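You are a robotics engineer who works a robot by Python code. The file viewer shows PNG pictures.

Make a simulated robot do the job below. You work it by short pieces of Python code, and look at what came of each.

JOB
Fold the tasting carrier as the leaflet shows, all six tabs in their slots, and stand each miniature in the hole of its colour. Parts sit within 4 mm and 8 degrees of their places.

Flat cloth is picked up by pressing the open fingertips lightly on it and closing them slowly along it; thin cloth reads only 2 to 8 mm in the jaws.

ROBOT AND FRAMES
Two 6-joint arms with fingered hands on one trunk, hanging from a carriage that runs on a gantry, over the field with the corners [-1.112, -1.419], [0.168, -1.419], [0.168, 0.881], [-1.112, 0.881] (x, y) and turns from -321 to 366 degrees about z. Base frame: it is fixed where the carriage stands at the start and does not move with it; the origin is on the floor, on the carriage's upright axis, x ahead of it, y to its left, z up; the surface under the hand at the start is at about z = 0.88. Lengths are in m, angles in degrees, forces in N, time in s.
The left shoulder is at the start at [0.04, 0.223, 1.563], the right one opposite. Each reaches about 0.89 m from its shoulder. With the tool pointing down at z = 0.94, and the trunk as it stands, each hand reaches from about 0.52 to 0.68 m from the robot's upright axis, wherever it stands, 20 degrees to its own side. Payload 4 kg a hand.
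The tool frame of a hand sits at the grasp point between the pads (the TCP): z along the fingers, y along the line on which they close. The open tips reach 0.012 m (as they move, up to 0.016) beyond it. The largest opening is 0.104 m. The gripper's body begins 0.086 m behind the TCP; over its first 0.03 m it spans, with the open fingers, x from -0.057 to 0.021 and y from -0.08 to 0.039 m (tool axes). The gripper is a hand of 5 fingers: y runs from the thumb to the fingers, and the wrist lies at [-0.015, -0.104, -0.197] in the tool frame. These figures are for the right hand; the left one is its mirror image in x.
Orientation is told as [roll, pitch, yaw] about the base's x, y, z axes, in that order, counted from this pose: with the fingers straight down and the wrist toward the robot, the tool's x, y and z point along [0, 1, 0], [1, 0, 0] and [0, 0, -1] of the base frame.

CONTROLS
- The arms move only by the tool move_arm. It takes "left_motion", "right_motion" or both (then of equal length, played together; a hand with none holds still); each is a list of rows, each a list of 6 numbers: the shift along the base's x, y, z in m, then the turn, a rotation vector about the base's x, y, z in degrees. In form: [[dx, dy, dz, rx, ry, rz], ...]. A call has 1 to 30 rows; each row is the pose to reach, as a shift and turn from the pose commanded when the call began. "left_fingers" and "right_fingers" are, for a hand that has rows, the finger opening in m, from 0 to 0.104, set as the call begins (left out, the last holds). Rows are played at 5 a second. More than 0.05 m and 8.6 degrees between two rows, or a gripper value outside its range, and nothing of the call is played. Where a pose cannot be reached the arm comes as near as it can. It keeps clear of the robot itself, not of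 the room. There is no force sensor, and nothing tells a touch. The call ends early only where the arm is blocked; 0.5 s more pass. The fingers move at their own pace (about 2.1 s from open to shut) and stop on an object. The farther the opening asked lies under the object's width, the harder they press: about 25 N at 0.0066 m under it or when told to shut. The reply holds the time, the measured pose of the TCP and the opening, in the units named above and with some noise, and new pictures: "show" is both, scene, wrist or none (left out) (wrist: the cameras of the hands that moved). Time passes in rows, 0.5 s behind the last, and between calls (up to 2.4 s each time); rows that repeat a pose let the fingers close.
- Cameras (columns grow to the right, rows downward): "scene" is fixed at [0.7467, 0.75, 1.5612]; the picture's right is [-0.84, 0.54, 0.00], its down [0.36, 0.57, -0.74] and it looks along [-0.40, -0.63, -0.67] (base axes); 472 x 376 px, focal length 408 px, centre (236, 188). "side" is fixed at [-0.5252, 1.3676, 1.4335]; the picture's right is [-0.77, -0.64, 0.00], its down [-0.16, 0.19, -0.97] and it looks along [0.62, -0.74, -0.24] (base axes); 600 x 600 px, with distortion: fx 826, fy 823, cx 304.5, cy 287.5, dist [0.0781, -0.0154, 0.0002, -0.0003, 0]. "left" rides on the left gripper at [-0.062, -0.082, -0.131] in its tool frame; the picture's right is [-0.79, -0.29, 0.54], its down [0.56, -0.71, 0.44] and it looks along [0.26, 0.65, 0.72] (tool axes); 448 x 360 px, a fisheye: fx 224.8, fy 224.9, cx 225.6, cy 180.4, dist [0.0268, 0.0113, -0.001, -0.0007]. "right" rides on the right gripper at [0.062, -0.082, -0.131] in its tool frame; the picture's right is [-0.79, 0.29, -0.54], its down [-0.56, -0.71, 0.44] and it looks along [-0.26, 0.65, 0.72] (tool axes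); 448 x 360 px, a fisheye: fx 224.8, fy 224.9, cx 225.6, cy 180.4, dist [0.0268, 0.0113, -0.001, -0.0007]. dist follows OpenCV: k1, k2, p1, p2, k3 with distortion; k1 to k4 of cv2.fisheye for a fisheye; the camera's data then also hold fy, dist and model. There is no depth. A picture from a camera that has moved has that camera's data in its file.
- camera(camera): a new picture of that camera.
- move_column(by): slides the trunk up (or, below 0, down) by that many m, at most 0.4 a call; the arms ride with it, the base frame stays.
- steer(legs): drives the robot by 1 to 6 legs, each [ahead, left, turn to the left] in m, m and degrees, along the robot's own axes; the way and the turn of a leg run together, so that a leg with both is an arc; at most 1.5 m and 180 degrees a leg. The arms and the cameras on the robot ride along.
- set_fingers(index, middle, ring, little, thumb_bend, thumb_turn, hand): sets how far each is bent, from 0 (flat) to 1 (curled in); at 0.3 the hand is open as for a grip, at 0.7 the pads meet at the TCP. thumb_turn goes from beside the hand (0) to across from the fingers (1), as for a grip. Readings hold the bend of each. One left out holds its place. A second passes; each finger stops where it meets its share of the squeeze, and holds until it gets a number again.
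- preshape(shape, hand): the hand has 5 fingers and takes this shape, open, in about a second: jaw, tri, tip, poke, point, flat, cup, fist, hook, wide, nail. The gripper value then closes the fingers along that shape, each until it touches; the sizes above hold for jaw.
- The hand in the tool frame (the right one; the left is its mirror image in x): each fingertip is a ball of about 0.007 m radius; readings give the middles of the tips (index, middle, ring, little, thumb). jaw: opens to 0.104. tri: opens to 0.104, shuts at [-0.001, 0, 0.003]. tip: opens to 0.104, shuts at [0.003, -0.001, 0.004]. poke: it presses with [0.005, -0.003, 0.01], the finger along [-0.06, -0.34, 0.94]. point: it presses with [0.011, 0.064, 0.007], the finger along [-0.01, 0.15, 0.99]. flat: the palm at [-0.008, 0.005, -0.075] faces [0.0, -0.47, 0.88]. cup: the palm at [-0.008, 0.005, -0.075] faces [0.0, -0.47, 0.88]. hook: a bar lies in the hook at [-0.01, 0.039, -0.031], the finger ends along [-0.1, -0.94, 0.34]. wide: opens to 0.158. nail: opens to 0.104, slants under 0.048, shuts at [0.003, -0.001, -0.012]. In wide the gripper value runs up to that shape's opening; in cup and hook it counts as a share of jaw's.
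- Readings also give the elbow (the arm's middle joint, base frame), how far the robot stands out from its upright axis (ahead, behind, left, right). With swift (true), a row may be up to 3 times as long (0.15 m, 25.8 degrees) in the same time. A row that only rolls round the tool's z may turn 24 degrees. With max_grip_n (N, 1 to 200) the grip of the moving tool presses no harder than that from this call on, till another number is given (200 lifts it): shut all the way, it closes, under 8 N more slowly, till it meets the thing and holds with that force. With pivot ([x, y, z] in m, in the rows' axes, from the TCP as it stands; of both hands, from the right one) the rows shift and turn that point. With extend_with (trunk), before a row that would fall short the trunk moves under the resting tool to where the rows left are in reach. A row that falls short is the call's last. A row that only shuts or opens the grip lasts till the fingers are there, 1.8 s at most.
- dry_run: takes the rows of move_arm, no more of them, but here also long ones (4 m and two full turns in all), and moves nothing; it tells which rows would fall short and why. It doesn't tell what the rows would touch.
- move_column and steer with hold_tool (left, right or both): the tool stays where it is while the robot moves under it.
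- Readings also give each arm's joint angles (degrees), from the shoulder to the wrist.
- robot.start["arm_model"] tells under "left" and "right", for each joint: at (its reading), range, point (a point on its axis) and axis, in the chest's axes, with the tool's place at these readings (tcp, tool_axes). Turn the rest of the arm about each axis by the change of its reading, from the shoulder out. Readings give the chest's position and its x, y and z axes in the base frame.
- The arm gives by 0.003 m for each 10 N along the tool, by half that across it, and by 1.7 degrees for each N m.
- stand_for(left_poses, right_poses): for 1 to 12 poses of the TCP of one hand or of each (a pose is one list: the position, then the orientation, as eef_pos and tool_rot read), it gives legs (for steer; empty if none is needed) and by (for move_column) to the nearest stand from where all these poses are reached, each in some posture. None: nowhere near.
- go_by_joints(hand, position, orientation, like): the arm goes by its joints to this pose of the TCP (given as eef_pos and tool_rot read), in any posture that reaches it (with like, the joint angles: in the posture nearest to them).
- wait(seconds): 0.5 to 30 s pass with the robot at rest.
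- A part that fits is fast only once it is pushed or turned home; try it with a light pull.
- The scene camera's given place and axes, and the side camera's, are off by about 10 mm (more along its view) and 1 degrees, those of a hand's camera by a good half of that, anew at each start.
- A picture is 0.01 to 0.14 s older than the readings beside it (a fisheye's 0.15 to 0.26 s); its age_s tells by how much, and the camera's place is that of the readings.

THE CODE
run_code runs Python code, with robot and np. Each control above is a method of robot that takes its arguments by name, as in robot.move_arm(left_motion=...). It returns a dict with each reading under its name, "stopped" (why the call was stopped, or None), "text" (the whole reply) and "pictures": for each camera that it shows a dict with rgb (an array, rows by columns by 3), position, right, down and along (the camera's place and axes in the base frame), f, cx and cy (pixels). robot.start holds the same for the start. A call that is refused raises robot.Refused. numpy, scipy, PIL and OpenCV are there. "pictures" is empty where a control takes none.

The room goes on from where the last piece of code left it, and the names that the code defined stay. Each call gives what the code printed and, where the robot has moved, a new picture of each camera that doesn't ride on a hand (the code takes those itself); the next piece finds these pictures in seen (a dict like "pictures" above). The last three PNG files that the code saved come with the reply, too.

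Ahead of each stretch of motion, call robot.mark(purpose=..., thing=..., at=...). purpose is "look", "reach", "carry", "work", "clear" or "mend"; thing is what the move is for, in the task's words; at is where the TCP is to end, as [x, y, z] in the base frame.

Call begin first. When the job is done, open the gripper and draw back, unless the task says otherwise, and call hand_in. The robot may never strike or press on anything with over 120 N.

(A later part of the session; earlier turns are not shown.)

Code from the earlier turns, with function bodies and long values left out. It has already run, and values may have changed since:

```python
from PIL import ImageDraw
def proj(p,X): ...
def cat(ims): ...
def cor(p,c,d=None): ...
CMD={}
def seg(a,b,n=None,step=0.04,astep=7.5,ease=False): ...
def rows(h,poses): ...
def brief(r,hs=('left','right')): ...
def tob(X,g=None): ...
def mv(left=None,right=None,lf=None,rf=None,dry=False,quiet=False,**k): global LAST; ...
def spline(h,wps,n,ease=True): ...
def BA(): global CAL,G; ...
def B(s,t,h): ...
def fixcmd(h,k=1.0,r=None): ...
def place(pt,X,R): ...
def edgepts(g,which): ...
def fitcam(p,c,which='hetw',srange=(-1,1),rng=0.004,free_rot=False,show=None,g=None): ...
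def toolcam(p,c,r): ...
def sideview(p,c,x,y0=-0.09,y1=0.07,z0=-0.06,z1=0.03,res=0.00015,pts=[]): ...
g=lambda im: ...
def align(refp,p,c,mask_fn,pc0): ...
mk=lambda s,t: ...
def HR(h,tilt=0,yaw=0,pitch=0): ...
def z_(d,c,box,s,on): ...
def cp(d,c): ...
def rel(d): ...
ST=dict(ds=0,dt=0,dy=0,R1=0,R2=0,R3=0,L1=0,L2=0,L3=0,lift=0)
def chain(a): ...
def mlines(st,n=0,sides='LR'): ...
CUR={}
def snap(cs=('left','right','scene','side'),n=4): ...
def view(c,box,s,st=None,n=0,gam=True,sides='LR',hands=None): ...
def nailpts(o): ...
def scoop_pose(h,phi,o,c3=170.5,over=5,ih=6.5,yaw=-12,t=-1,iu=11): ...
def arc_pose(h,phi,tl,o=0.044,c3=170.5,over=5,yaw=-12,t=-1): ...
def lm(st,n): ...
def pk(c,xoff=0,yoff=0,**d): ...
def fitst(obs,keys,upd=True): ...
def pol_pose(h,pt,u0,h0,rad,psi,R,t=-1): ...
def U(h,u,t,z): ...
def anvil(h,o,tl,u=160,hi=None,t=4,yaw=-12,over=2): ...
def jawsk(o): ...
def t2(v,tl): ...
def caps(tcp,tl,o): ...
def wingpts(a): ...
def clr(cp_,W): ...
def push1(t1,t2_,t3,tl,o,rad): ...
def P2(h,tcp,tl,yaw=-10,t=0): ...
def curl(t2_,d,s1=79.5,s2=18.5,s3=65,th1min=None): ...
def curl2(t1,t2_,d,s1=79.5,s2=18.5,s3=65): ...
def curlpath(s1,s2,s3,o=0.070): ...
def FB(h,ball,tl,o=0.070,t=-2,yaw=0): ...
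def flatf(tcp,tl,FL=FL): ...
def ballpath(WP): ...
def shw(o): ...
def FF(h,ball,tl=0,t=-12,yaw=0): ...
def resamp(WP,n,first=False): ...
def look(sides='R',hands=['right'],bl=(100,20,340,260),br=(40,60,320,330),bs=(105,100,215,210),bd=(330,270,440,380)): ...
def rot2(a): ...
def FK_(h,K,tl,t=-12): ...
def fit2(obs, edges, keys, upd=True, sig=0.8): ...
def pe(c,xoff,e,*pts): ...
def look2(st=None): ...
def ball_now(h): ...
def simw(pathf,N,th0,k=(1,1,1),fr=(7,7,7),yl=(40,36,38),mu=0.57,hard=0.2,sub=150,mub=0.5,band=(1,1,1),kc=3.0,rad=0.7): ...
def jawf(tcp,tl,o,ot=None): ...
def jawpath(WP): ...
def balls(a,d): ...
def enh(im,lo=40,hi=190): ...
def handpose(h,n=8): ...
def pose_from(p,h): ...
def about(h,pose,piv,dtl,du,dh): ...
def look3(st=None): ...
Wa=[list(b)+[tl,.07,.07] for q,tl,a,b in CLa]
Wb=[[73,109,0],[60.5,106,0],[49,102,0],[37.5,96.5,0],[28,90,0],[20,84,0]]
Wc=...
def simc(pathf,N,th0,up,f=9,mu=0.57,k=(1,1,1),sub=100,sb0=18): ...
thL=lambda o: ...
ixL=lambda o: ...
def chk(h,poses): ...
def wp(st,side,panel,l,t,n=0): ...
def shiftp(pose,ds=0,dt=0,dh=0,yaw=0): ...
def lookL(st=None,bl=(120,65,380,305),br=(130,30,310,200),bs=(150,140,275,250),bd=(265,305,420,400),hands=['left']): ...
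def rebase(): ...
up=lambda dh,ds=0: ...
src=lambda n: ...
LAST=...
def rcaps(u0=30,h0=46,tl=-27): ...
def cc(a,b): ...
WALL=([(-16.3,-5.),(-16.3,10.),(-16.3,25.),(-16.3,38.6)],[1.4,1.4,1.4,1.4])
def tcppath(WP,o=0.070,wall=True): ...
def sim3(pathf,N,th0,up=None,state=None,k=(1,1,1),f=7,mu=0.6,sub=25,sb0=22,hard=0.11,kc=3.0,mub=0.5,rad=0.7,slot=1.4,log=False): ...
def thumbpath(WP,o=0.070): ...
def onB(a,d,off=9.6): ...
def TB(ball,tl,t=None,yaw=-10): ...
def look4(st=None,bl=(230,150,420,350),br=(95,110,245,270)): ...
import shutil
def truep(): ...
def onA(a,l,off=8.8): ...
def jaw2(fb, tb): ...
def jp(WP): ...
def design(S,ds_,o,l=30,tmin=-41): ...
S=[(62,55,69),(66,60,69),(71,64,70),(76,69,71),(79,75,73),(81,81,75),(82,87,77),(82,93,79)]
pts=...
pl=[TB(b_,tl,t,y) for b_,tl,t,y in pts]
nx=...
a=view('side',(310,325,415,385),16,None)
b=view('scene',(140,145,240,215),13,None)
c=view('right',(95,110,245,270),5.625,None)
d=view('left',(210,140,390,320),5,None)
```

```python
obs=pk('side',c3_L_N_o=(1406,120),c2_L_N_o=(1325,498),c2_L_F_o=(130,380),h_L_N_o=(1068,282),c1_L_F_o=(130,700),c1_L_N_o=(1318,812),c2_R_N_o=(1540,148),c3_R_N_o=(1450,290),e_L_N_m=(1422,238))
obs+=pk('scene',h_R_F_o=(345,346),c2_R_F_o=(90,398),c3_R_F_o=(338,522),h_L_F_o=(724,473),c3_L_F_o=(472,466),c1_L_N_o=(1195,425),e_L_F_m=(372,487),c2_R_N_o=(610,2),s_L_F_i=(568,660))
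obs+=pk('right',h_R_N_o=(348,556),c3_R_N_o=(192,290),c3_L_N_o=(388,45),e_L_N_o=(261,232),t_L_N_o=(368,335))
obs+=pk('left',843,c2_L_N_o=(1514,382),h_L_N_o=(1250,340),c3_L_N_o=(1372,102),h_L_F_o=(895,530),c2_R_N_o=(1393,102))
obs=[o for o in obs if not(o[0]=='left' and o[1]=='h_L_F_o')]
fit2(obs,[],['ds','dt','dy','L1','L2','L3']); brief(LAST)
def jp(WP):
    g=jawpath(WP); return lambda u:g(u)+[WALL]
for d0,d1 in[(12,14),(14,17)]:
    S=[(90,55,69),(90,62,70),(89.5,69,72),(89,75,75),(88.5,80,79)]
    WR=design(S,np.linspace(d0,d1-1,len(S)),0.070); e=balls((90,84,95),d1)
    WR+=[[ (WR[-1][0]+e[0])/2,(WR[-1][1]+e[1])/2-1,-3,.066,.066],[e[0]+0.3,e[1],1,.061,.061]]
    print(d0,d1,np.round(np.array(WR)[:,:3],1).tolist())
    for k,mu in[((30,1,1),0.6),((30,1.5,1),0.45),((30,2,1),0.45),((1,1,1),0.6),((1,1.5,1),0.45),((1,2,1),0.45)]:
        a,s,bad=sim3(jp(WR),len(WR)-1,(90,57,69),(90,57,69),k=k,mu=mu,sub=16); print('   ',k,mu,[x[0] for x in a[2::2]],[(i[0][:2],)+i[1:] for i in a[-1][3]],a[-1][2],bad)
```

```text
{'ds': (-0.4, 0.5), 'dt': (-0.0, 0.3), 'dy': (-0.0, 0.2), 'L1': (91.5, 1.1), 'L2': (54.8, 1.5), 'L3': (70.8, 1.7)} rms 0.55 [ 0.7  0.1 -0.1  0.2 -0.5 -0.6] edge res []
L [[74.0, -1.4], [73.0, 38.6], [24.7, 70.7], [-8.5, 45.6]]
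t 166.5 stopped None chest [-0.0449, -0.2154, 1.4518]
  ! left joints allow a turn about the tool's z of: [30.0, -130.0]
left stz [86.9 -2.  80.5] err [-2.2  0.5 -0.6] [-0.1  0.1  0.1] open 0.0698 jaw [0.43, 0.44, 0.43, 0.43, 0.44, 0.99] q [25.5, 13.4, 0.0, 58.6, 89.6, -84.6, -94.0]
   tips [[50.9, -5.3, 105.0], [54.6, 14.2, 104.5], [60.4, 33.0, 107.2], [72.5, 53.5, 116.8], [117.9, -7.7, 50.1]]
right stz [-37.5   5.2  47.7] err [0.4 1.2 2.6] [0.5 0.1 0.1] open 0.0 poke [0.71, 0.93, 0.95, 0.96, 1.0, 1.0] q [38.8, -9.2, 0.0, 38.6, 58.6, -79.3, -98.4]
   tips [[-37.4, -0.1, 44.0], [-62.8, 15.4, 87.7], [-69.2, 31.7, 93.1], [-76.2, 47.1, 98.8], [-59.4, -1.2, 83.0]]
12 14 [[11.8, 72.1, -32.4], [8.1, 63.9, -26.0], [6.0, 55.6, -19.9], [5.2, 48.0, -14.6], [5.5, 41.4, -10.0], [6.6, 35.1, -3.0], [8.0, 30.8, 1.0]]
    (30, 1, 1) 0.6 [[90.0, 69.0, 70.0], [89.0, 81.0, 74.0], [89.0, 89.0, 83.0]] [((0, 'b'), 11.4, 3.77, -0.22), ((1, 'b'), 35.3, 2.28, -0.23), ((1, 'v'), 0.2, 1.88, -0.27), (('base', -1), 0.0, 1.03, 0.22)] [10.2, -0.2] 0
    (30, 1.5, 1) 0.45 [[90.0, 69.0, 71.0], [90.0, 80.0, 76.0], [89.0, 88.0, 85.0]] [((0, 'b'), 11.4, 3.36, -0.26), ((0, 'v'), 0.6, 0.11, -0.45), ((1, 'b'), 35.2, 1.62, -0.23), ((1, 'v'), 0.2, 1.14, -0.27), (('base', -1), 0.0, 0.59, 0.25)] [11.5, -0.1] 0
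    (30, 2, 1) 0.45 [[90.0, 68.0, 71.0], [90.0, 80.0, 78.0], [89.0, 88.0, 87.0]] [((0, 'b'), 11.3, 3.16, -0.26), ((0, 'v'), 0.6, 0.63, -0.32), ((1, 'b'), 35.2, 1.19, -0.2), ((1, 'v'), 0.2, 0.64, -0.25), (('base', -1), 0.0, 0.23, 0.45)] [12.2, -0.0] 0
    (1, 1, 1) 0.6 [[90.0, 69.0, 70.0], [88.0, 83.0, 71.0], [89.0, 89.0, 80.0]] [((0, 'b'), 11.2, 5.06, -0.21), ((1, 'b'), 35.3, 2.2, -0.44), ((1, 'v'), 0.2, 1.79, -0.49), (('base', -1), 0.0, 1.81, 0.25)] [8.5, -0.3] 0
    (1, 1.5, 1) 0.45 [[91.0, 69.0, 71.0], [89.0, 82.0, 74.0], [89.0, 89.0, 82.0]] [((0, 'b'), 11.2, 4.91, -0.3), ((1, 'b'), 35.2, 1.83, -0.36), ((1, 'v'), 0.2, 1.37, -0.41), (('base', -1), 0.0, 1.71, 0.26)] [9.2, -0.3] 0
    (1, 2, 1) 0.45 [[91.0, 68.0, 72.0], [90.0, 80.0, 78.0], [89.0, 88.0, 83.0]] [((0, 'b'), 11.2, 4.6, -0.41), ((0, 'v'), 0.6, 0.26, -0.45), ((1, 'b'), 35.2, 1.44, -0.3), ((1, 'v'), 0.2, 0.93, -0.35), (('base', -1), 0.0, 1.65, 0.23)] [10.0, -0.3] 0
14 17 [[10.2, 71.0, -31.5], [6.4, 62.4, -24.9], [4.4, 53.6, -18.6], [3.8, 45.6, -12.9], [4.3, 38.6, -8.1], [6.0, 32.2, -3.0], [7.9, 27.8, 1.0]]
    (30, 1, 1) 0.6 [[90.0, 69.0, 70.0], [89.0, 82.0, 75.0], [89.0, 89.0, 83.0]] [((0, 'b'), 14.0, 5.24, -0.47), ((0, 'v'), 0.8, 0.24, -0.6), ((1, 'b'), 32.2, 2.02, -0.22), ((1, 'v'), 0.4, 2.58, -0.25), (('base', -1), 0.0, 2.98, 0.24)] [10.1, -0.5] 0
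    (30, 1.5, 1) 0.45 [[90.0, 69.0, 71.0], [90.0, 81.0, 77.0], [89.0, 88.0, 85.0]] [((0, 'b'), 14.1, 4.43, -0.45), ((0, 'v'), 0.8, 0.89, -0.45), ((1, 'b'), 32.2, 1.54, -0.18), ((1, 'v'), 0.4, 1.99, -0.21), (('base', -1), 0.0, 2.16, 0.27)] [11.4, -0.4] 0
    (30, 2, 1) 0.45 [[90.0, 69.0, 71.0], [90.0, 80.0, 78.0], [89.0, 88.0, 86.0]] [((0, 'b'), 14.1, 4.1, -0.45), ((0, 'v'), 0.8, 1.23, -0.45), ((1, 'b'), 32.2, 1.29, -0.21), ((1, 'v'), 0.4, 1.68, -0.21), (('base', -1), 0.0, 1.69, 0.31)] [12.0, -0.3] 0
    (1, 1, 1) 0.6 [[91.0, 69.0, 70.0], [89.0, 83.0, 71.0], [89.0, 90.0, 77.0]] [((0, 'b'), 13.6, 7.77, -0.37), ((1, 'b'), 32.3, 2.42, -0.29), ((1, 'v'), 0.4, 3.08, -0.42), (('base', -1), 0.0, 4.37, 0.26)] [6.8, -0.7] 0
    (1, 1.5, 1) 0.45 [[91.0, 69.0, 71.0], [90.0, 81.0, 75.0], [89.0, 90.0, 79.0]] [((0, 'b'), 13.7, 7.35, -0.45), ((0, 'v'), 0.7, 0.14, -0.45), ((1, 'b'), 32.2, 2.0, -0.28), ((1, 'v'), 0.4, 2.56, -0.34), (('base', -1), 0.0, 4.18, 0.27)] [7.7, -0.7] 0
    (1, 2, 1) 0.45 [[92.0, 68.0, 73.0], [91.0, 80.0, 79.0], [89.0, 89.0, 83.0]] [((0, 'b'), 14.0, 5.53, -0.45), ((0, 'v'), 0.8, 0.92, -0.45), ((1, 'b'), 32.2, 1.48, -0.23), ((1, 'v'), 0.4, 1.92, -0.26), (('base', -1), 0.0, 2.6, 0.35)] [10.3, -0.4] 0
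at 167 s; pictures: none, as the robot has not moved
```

```python
ST.update(ds=0,dt=0,dy=0)
S=[(90,55,71),(90,62,71),(90,69,72),(90,74,75),(90,78,80)]
WR=np.array(design(S,np.linspace(15.5,14,len(S)),0.070)); print(np.round(WR[:,:3],1))
CO=np.array([1.6,0.6])
yw=[-3,-2,-1,-0.3,0]
pa=spline('left',[FB('left',(31,95)+CO,-37,0.07,-6,-7),FB('left',WR[0,:2]+CO+(1.5,6),-32.5,0.07,-8,-4)],4)
pb=[FB('left',w[:2]+CO,w[2],0.07,-8,y) for w,y in zip(WR,yw)]
W=wingpts((91,55,71))[0]
for (p,R),tl in zip(pa,[-38.5,-37,-35,-32.5]):
    b=tob(p)*1000; print(np.round(b,1),[round(clr(c,W),1) for c in caps(b[[0,2]]-CO,tl,0.07)])
fin=P2('left',(45.1+CO[0],36+CO[1]),-1.5,0,-8)
d=robot.dry_run(left_motion=rows('left',pa+pb+seg(pb[-1],fin,2)+[shiftp(fin,-1,0,-12)])); print(d['text'])
if 'every row' in d['text']:
    robot.mark(purpose='reach',thing='left wing: fingers on the end panel, thumb behind the outer wall',at=[float(v) for v in pa[-1][0]])
    mv(left=pa,quiet=True)
    robot.mark(purpose='work',thing='roll the left wing down toward its slots',at=[float(v) for v in pb[-1][0]])
    r=mv(left=pb); brief(r,['right'])
    ST.update(L1=90,L2=78,L3=80)
    snap(n=6); look4(ST,bl=(200,130,400,330),br=(95,90,265,270))
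```

```text
[[  9.   69.6 -30.4]
 [  6.   61.7 -24.4]
 [  4.   53.2 -18.2]
 [  3.6  46.6 -13.5]
 [  4.2  40.8  -9.5]]
[78.8 -4.4 78.5] [27.3, 24.5]
[66.7 -6.3 73.4] [15.1, 14.5]
[56.8 -7.5 65.4] [5.5, 6.7]
[50.1 -8.  58.2] [-0.2, 4.1]
every row is in reach
left fingertips at the last pose, as now bent (base frame): [[0.409, 0.043, 0.902], [0.427, 0.051, 0.902], [0.445, 0.058, 0.906], [0.465, 0.068, 0.919], [0.383, 0.126, 0.901]]
t 169.8 stopped None chest [-0.0447, -0.2156, 1.4518]
  ! left joints allow a turn about the tool's z of: [40.0, -60.0]
left stz [45.5 -7.  38.7] err [-2.3  1.  -1. ] [-0.   0.1  0.1] open 0.0694 jaw [0.43, 0.42, 0.43, 0.44, 0.44, 0.99] q [27.7, -1.9, 0.0, 64.2, 44.8, -89.8, -86.9]
   tips [[2.6, -16.6, 41.4], [2.5, 3.4, 40.8], [4.2, 22.7, 45.3], [6.6, 45.1, 57.9], [88.1, -7.2, 28.5]]
t 169.8 stopped None chest [-0.0447, -0.2156, 1.4518]
  ! left joints allow a turn about the tool's z of: [40.0, -60.0]
right stz [-38.2   5.4  47.8] err [-0.3  1.4  2.7] [0.5 0.2 0.2] open 0.0 poke [0.71, 0.93, 0.95, 0.96, 1.0, 1.0] q [38.8, -9.2, 0.0, 38.6, 58.6, -79.3, -98.4]
   tips [[-36.8, 1.1, 44.9], [-63.5, 15.6, 87.8], [-69.8, 32.0, 93.1], [-76.9, 47.4, 98.8], [-60.1, -1.0, 83.1]]
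at 170 s; pictures: scene, side, a.png, b.png
```

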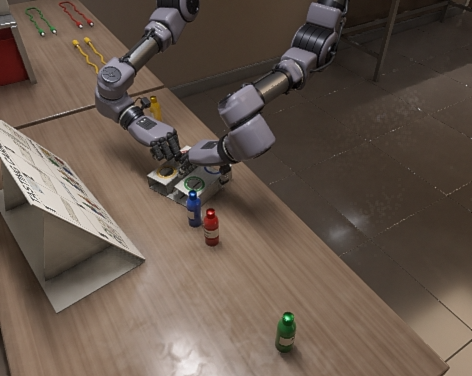

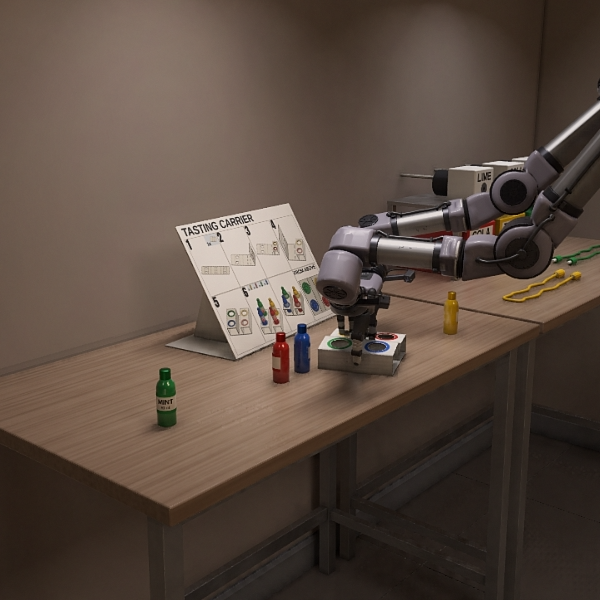

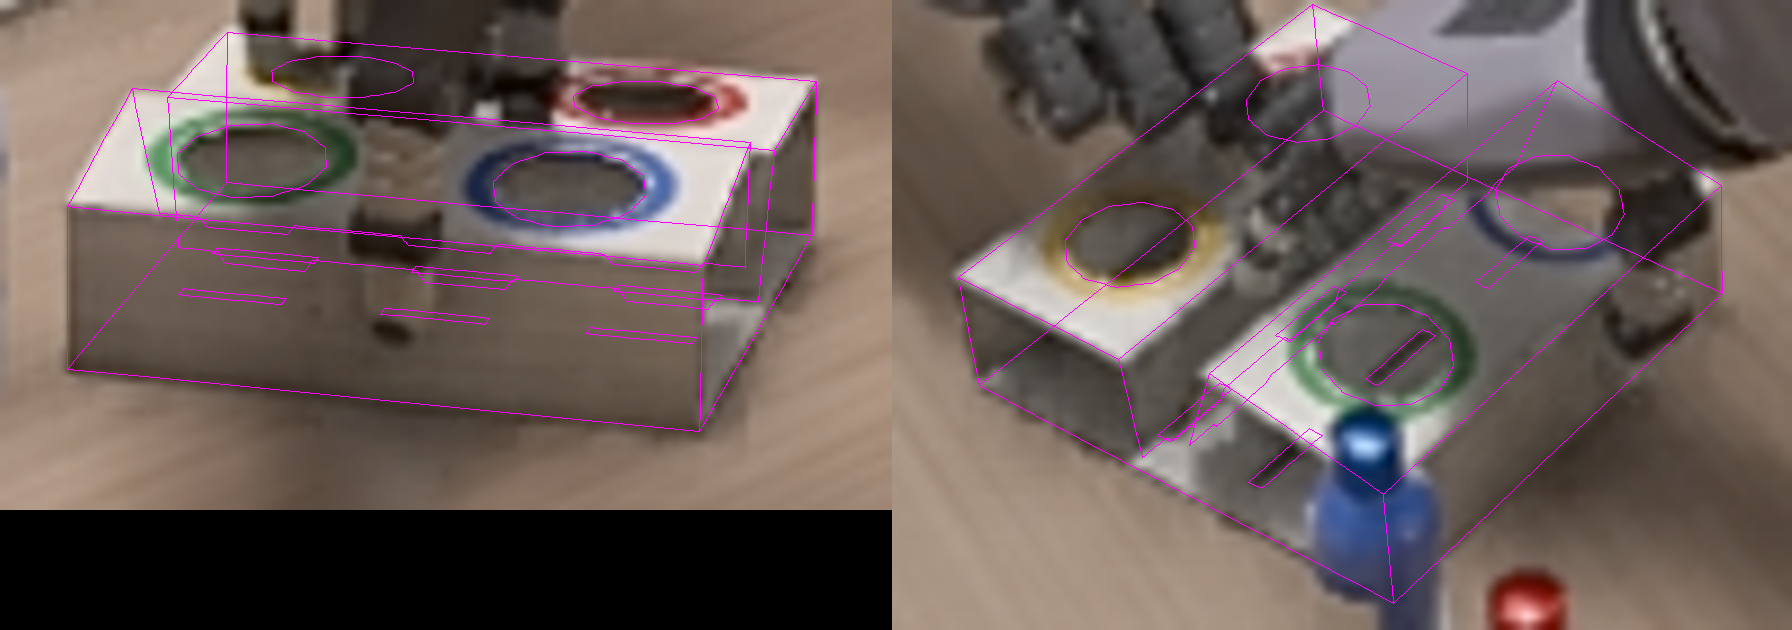

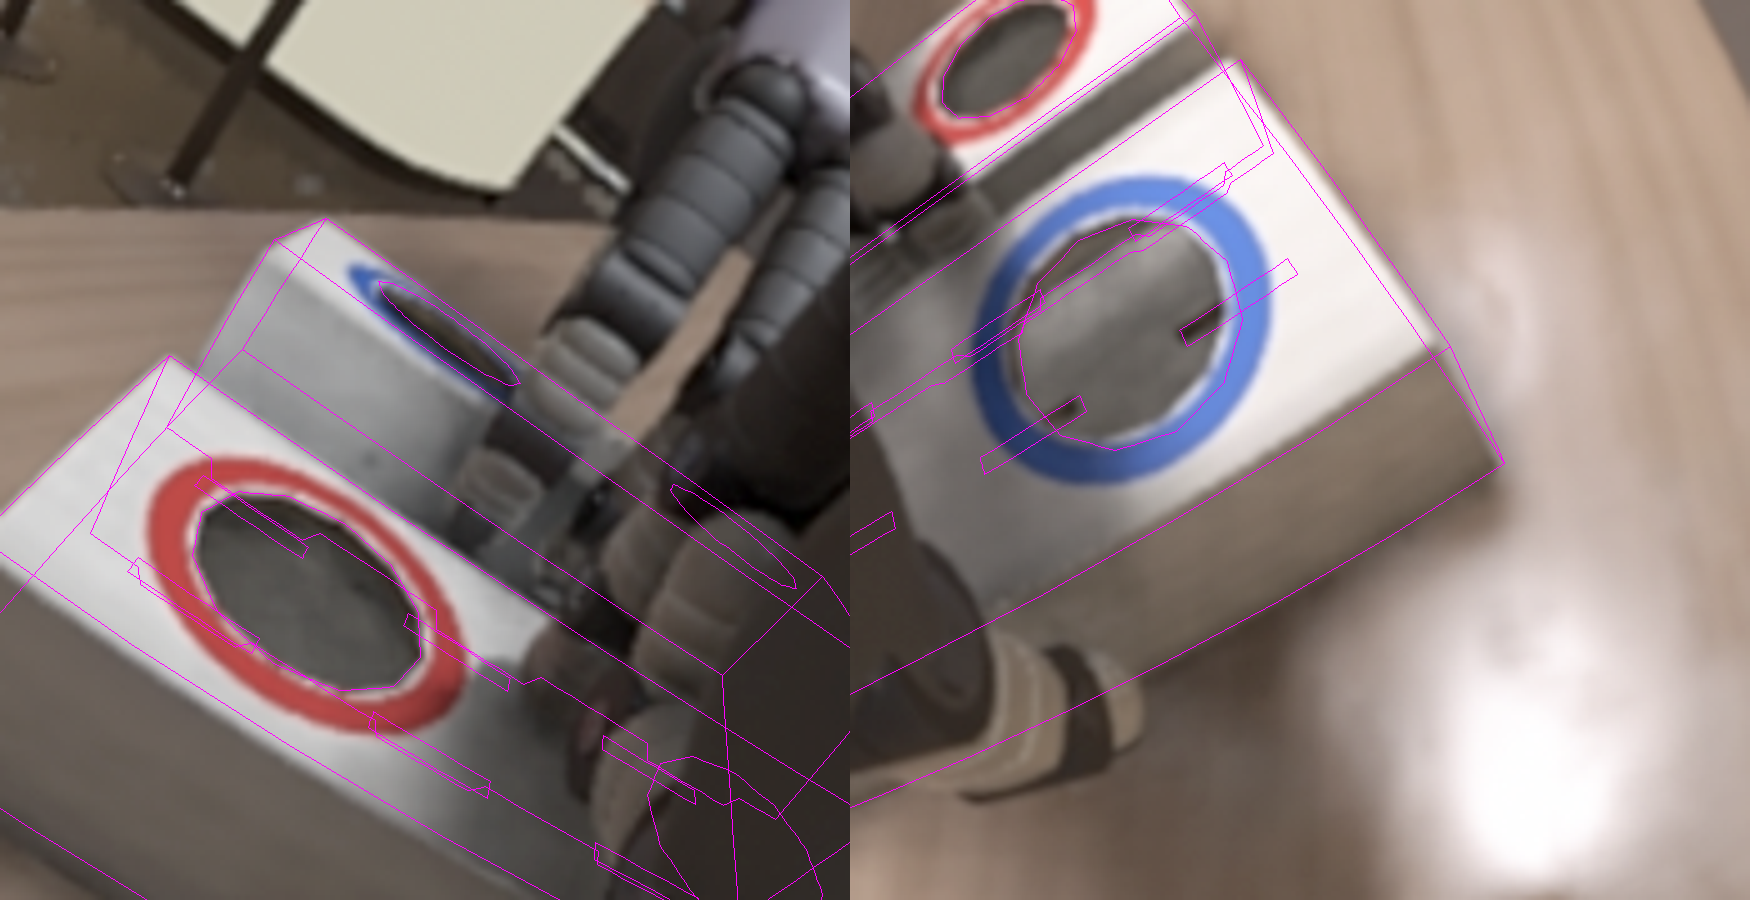

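```python
CO=np.array([2.0,0.8])
fin=P2('left',(45.1+CO[0],35.5+CO[1]),-1.0,0,-8)
pc=seg(CMD['left'],fin,2)
robot.mark(purpose='work',thing='squeeze the left tube square over its slots',at=[float(v) for v in fin[0]])
r=mv(left=pc+[pc[-1]],lf=0.059); brief(r,['right']); print(r['left_fingertips'])
ST.update(L1=90,L2=82,L3=97)
snap(n=8); look4(ST,bl=(200,110,380,290),br=(95,90,265,270)); shutil.copy('b.png','c.png'); shutil.copy('a.png','a0.png'); look4(None,bl=(200,110,380,290),br=(95,90,265,270))
```

```text
t 171.0 stopped None chest [-0.0448, -0.2155, 1.4518]
  ! left joints allow a turn about the tool's z of: [40.0, -40.0]
left stz [45.2 -8.1 33.8] err [-1.9 -0.1 -2.5] [-0.3  0.1  0.1] open 0.0562 jaw [0.48, 0.47, 0.47, 0.49, 0.49, 1.0] q [27.6, -5.9, 0.0, 65.3, 32.8, -90.1, -84.9]
   tips [[8.8, -17.9, 30.8], [8.1, 1.5, 30.4], [8.3, 20.6, 34.5], [10.8, 41.3, 47.0], [80.7, -8.1, 30.3]]
t 171.0 stopped None chest [-0.0448, -0.2155, 1.4518]
  ! left joints allow a turn about the tool's z of: [40.0, -40.0]
right stz [-38.    6.   49.5] err [-0.1  2.   4.4] [0.5 0.1 0. ] open 0.0 poke [0.71, 0.93, 0.95, 0.96, 1.0, 1.0] q [38.8, -9.2, 0.0, 38.7, 58.6, -79.3, -98.4]
   tips [[-36.6, 1.7, 46.6], [-63.3, 16.1, 89.5], [-69.7, 32.4, 94.9], [-76.8, 47.8, 100.6], [-59.9, -0.5, 84.8]]
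[[-0.0098, 0.0364, 0.0038], [0.0096, 0.0371, 0.0042], [0.0287, 0.037, 0.0], [0.0493, 0.0348, -0.0126], [0.0001, -0.0355, 0.0028]]
at 171 s; pictures: scene, side, a0.png, a.png, b.png
```

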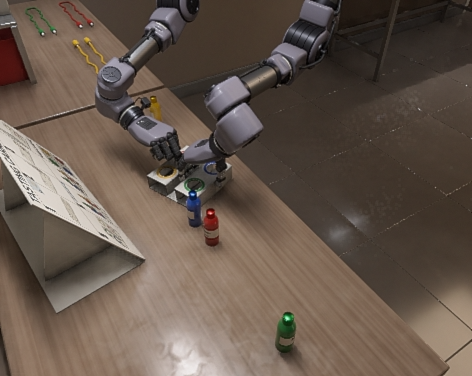

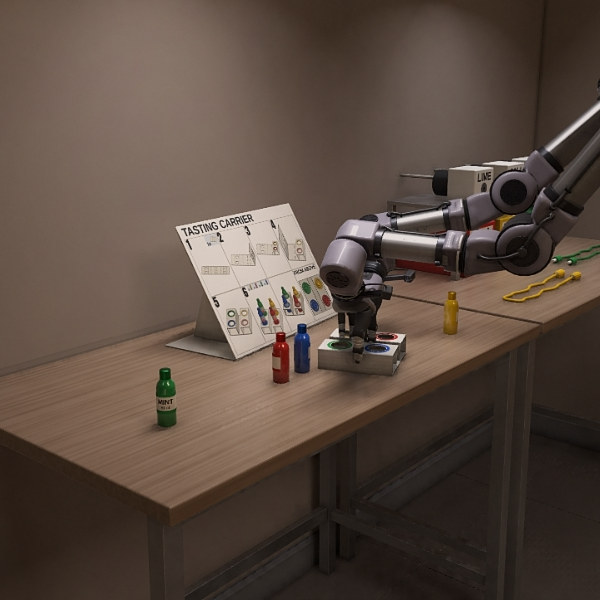

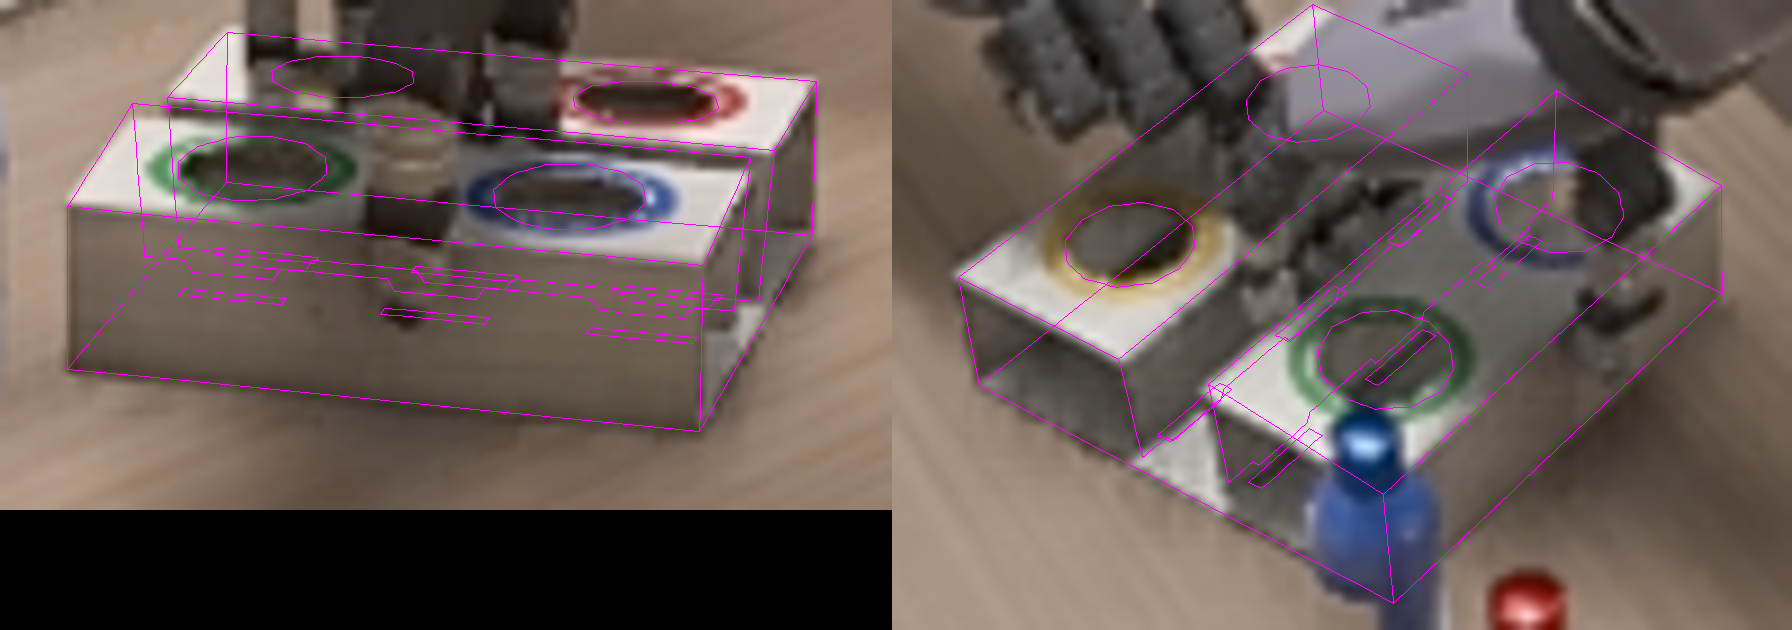

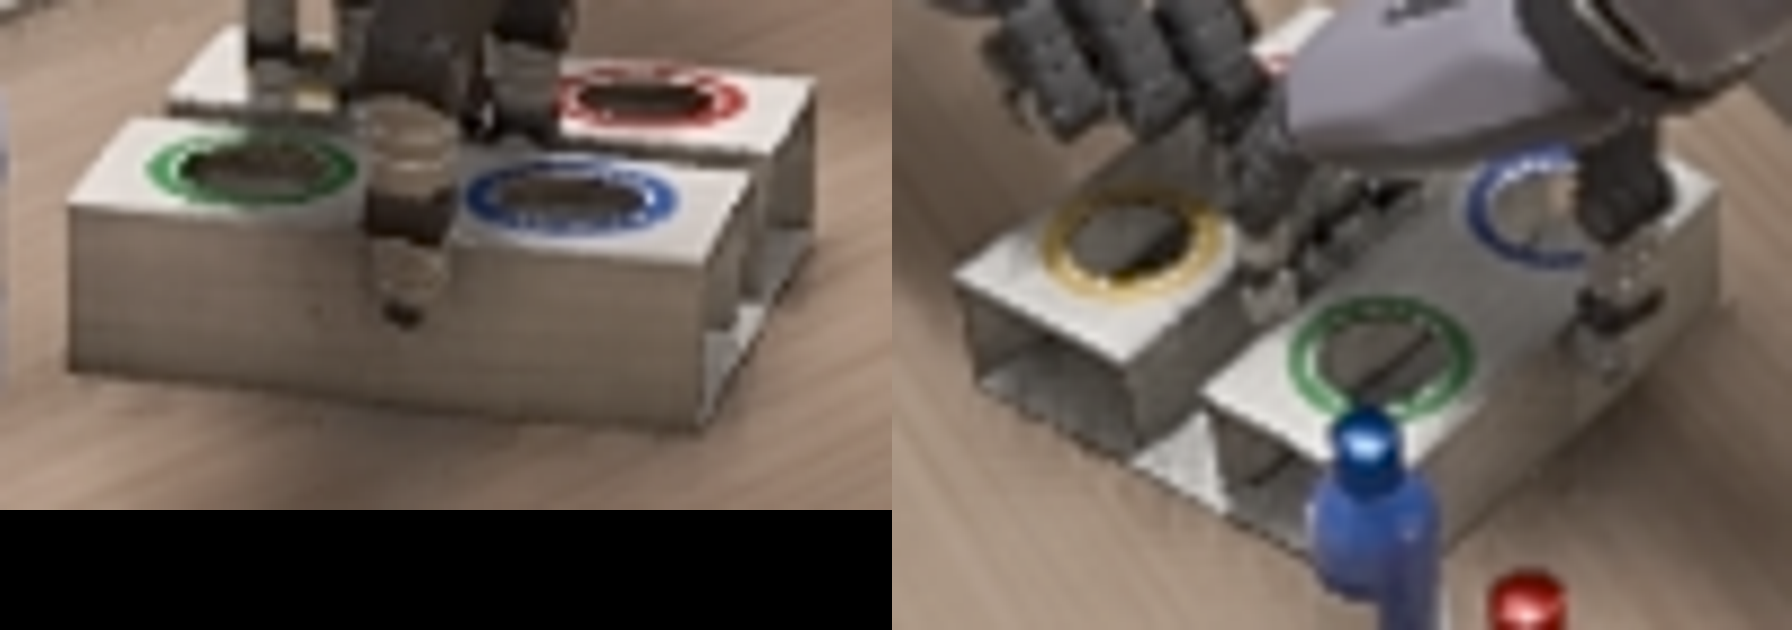

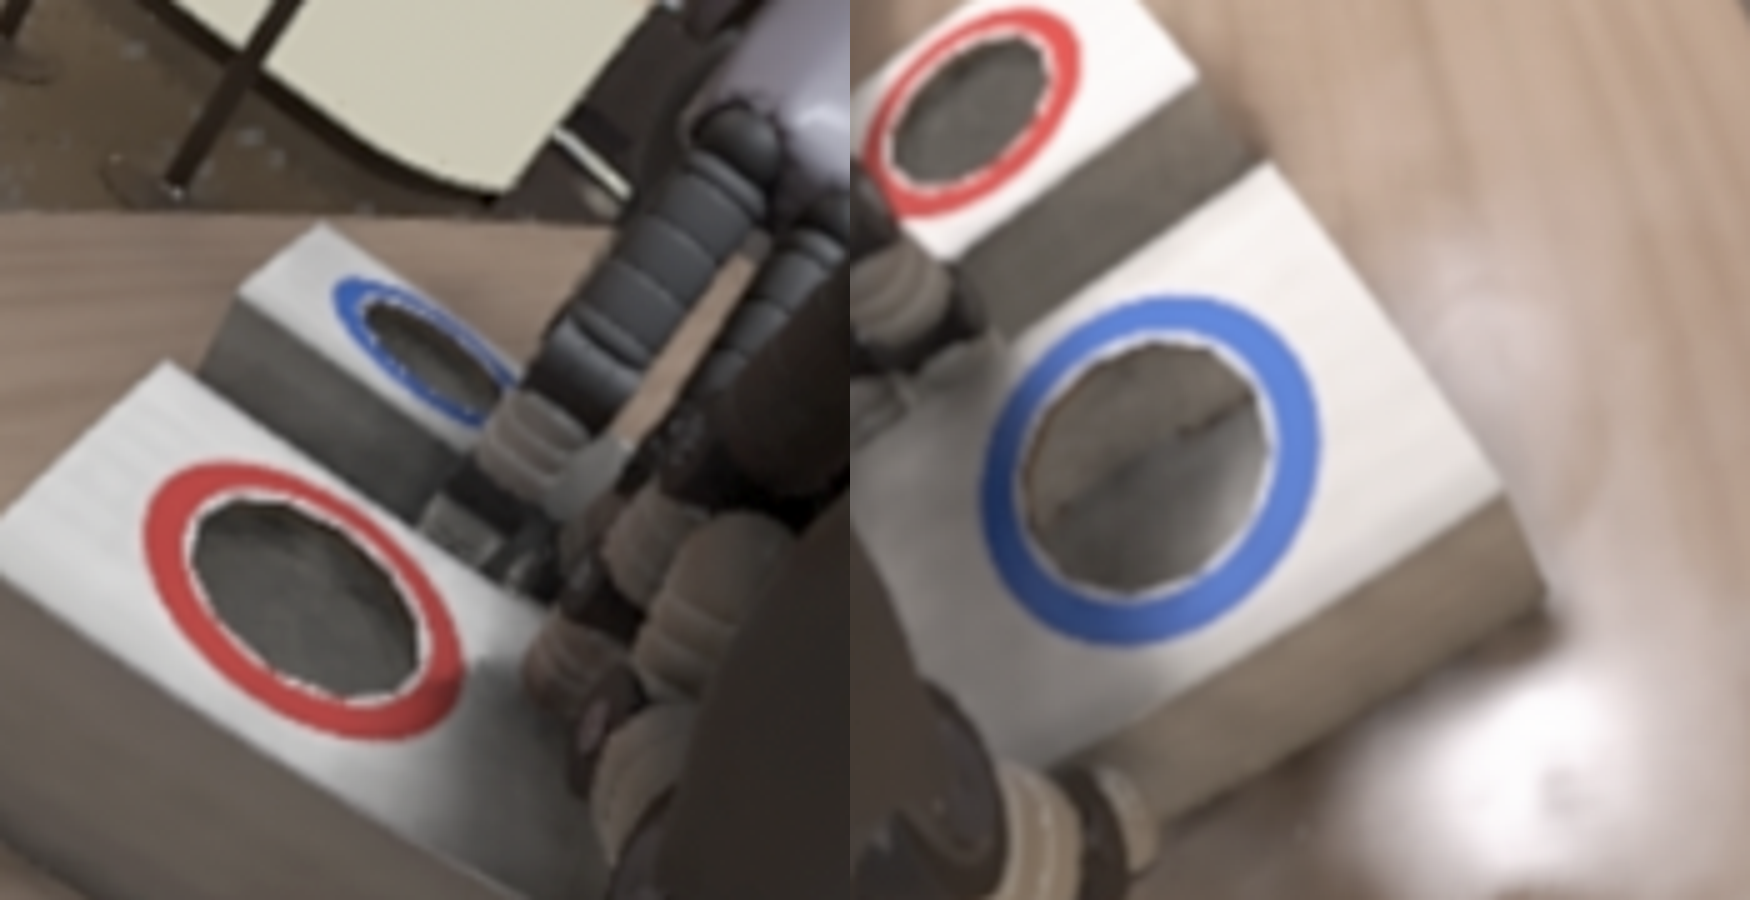

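```python
snap(('left',),n=24); snap(('scene','side','right'),n=12)
bx=(228,170,292,234)
a=enh(view('left',bx,14,None),50,170)
ST.update(L1=90,L2=86,L3=94)
b=enh(view('left',bx,14,None),50,170)
p=cor(CUR['left'],'left'); dr=ImageDraw.Draw(b); fpx=lambda X:(proj(p,X)+0.5-np.array(bx[:2]))*14
for u_,col in((14.3,(0,255,255)),(18.3,(0,255,255))):
    for t0,t1 in((-61,-39),(-11,11)): dr.line([tuple(fpx(B(u_,t,0))) for t in np.linspace(t0,t1,6)],fill=col)
dr.line([tuple(fpx(wp(ST,'L',2,29+17.7*np.cos(x),-38+17.7*np.sin(x),-1.4))) for x in np.linspace(0,2*np.pi,40)],fill=(255,0,255))
cat([a,b]).save('a.png')
a=enh(view('scene',(168,175,208,207),24,None),30,190); b=enh(view('side',(380,335,412,380),17,None),50,210); cat([a,b]).save('b.png')
for u_,h_ in((16.3,0),(17.3,0),(16.3,1)): print(u_,h_,np.round(fpx(B(u_,-40,h_))))
```

```text
16.3 0 [620. 368.]
17.3 0 [626. 380.]
16.3 1 [613. 361.]
at 171 s; pictures: a.png, b.png
```

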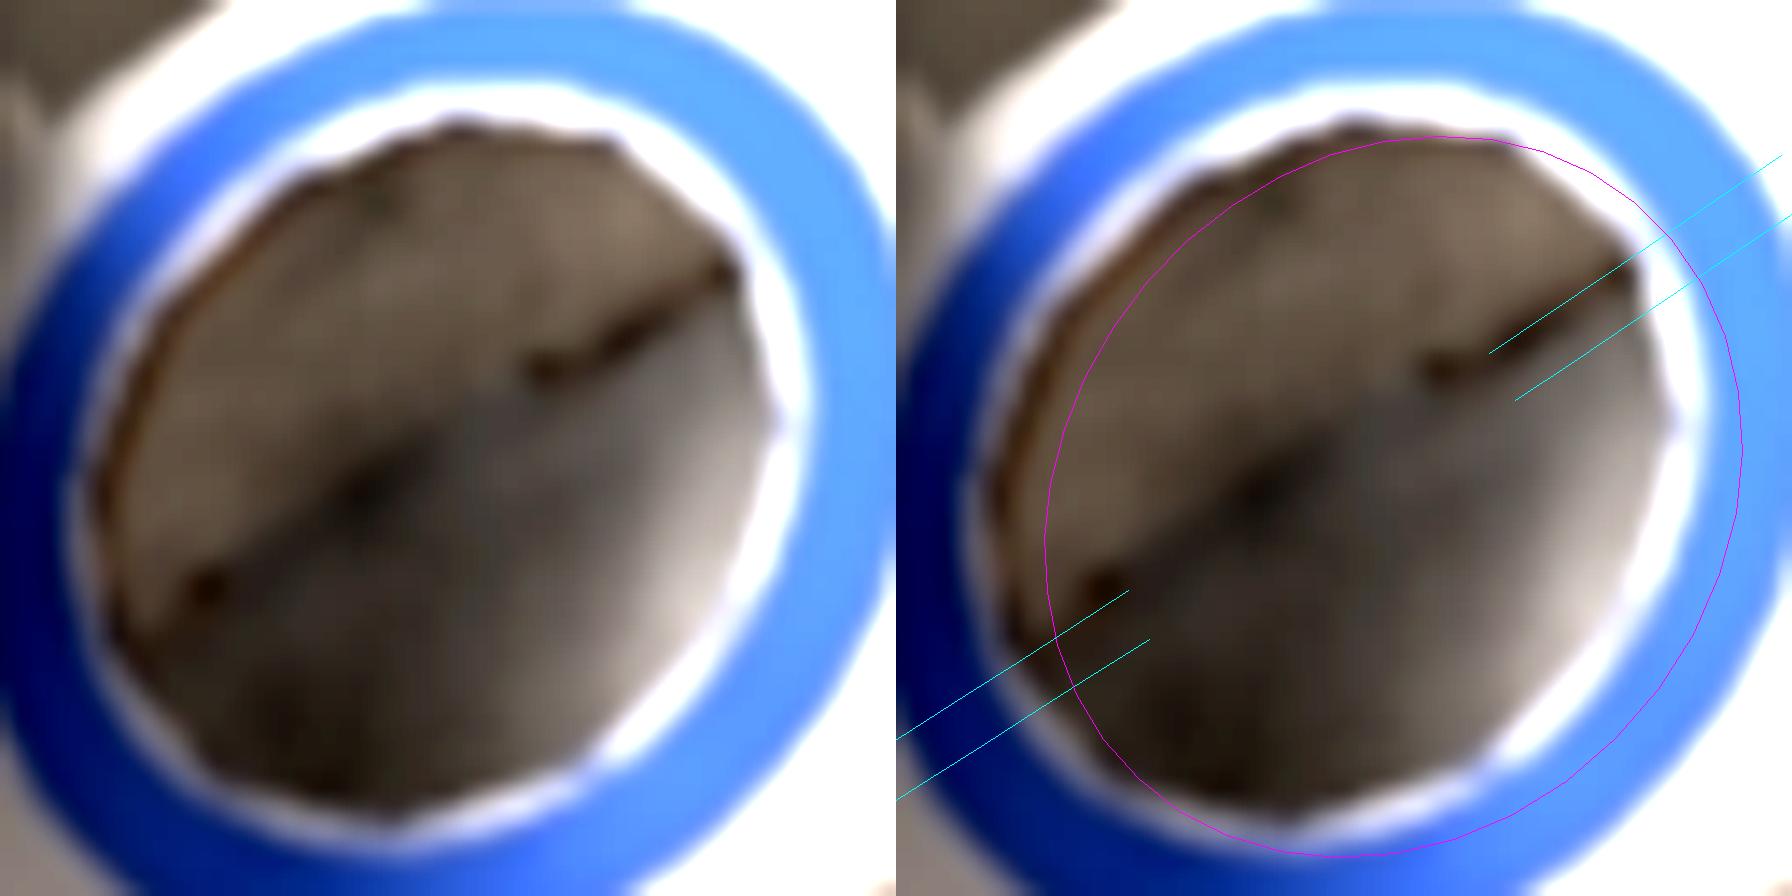

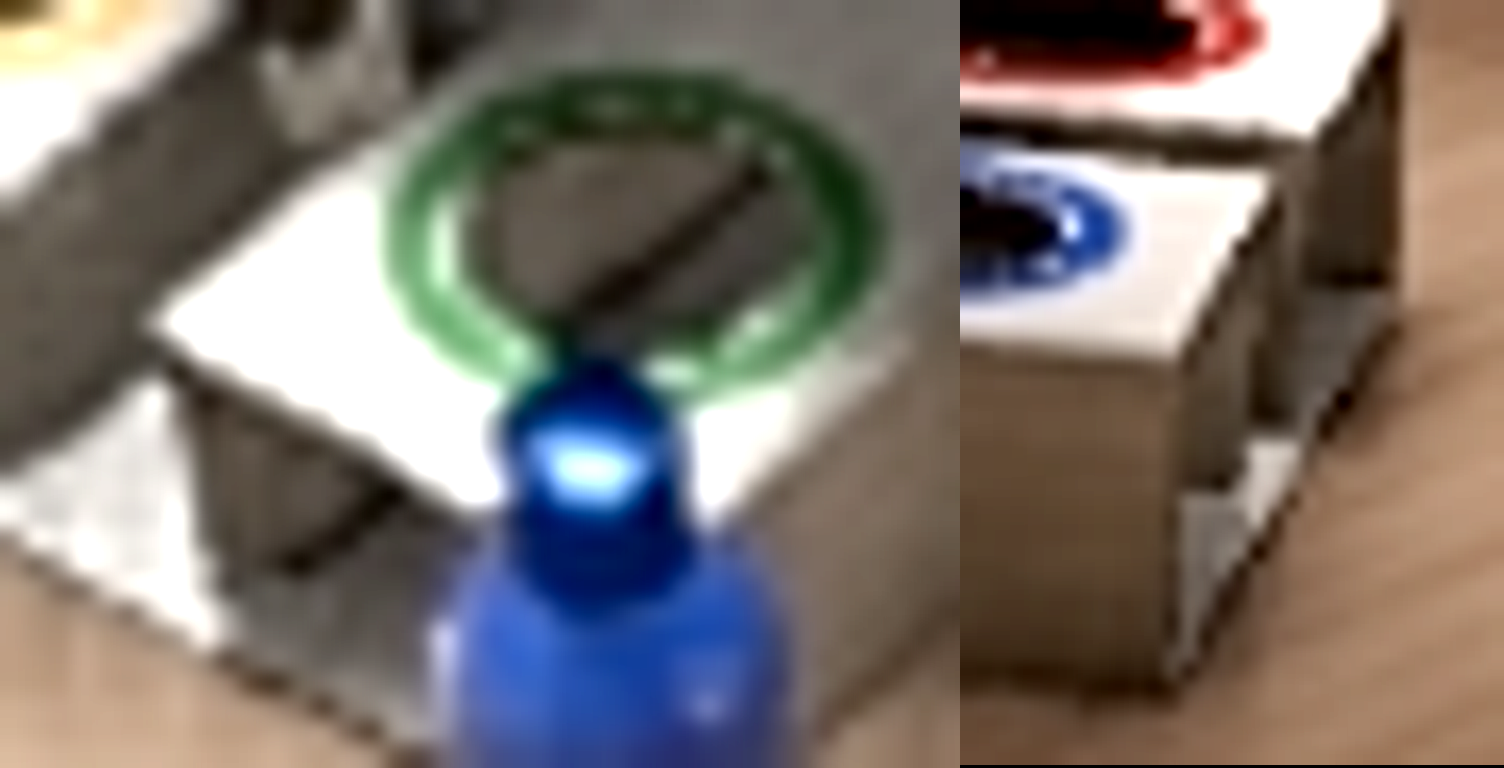

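```python
c0=CMD['left']; PREV=dict(CUR)
pb=[about('left',c0,(83,32.5),dt_,0,dh) for dt_,dh in [(0.5,-0.7),(1.1,-1.6),(1.7,-2.6),(2.2,-3.7),(2.6,-4.8)]]
print([np.round(tob(p+R@np.array([0.0096,0.0371,0.0042]))*1000,1).tolist() for p,R in [c0]+pb])
d=mv(left=pb,dry=True)
def holeview(n=16):
    snap(('left',),n=n); snap(('scene','side','right'),n=10)
    a=enh(view('left',(228,170,292,234),13,None),50,170); c=view('right',(110,110,210,210),8.3,None); cat([a,c]).save('a.png')
    a=enh(view('scene',(168,175,208,207),24,None),30,190); b=enh(view('side',(380,335,412,380),17,None),50,210); cat([a,b]).save('b.png')
if 'every row' in d['text']:
    robot.mark(purpose='work',thing="press the left wing's three tabs into their slots",at=[float(v) for v in pb[-1][0]])
    r=mv(left=pb+[pb[-1]]); brief(r,['right'])
    holeview()
```

```text
[[9.9, 1.6, 32.7], [9.9, 1.6, 31.4], [9.9, 1.6, 29.7], [10.0, 1.6, 28.0], [10.0, 1.6, 26.2], [10.0, 1.6, 24.6]]
every row is in reach
left fingertips at the last pose, as now bent (base frame): [[0.407, 0.05, 0.905], [0.425, 0.056, 0.905], [0.442, 0.064, 0.909], [0.46, 0.075, 0.921], [0.386, 0.12, 0.908]]
t 172.9 stopped None chest [-0.0446, -0.2156, 1.4519]
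  ! left joints allow a turn about the tool's z of: [40.0, -30.0]
left stz [44.6 -7.2 30.4] err [-2.3  0.8  0.6] [-0.1 -0.6  0. ] open 0.0598 jaw [0.47, 0.46, 0.46, 0.49, 0.48, 1.0] q [27.7, -7.1, 0.0, 64.7, 29.3, -89.4, -85.3]
   tips [[7.9, -16.0, 25.1], [7.5, 3.1, 25.6], [6.5, 22.3, 29.9], [10.2, 42.7, 43.7], [80.3, -6.8, 28.0]]
t 172.9 stopped None chest [-0.0446, -0.2156, 1.4519]
  ! left joints allow a turn about the tool's z of: [40.0, -30.0]
right stz [-38.1   6.3  49.2] err [-0.2  2.3  4.1] [0.5 0.1 0. ] open 0.0 poke [0.71, 0.93, 0.95, 0.96, 1.0, 1.0] q [38.9, -9.2, 0.0, 38.6, 58.6, -79.2, -98.5]
   tips [[-36.7, 2.0, 46.3], [-63.4, 16.3, 89.2], [-69.9, 32.7, 94.6], [-76.9, 48.1, 100.3], [-60.1, -0.2, 84.5]]
at 173 s; pictures: scene, side, a.png, b.png
```

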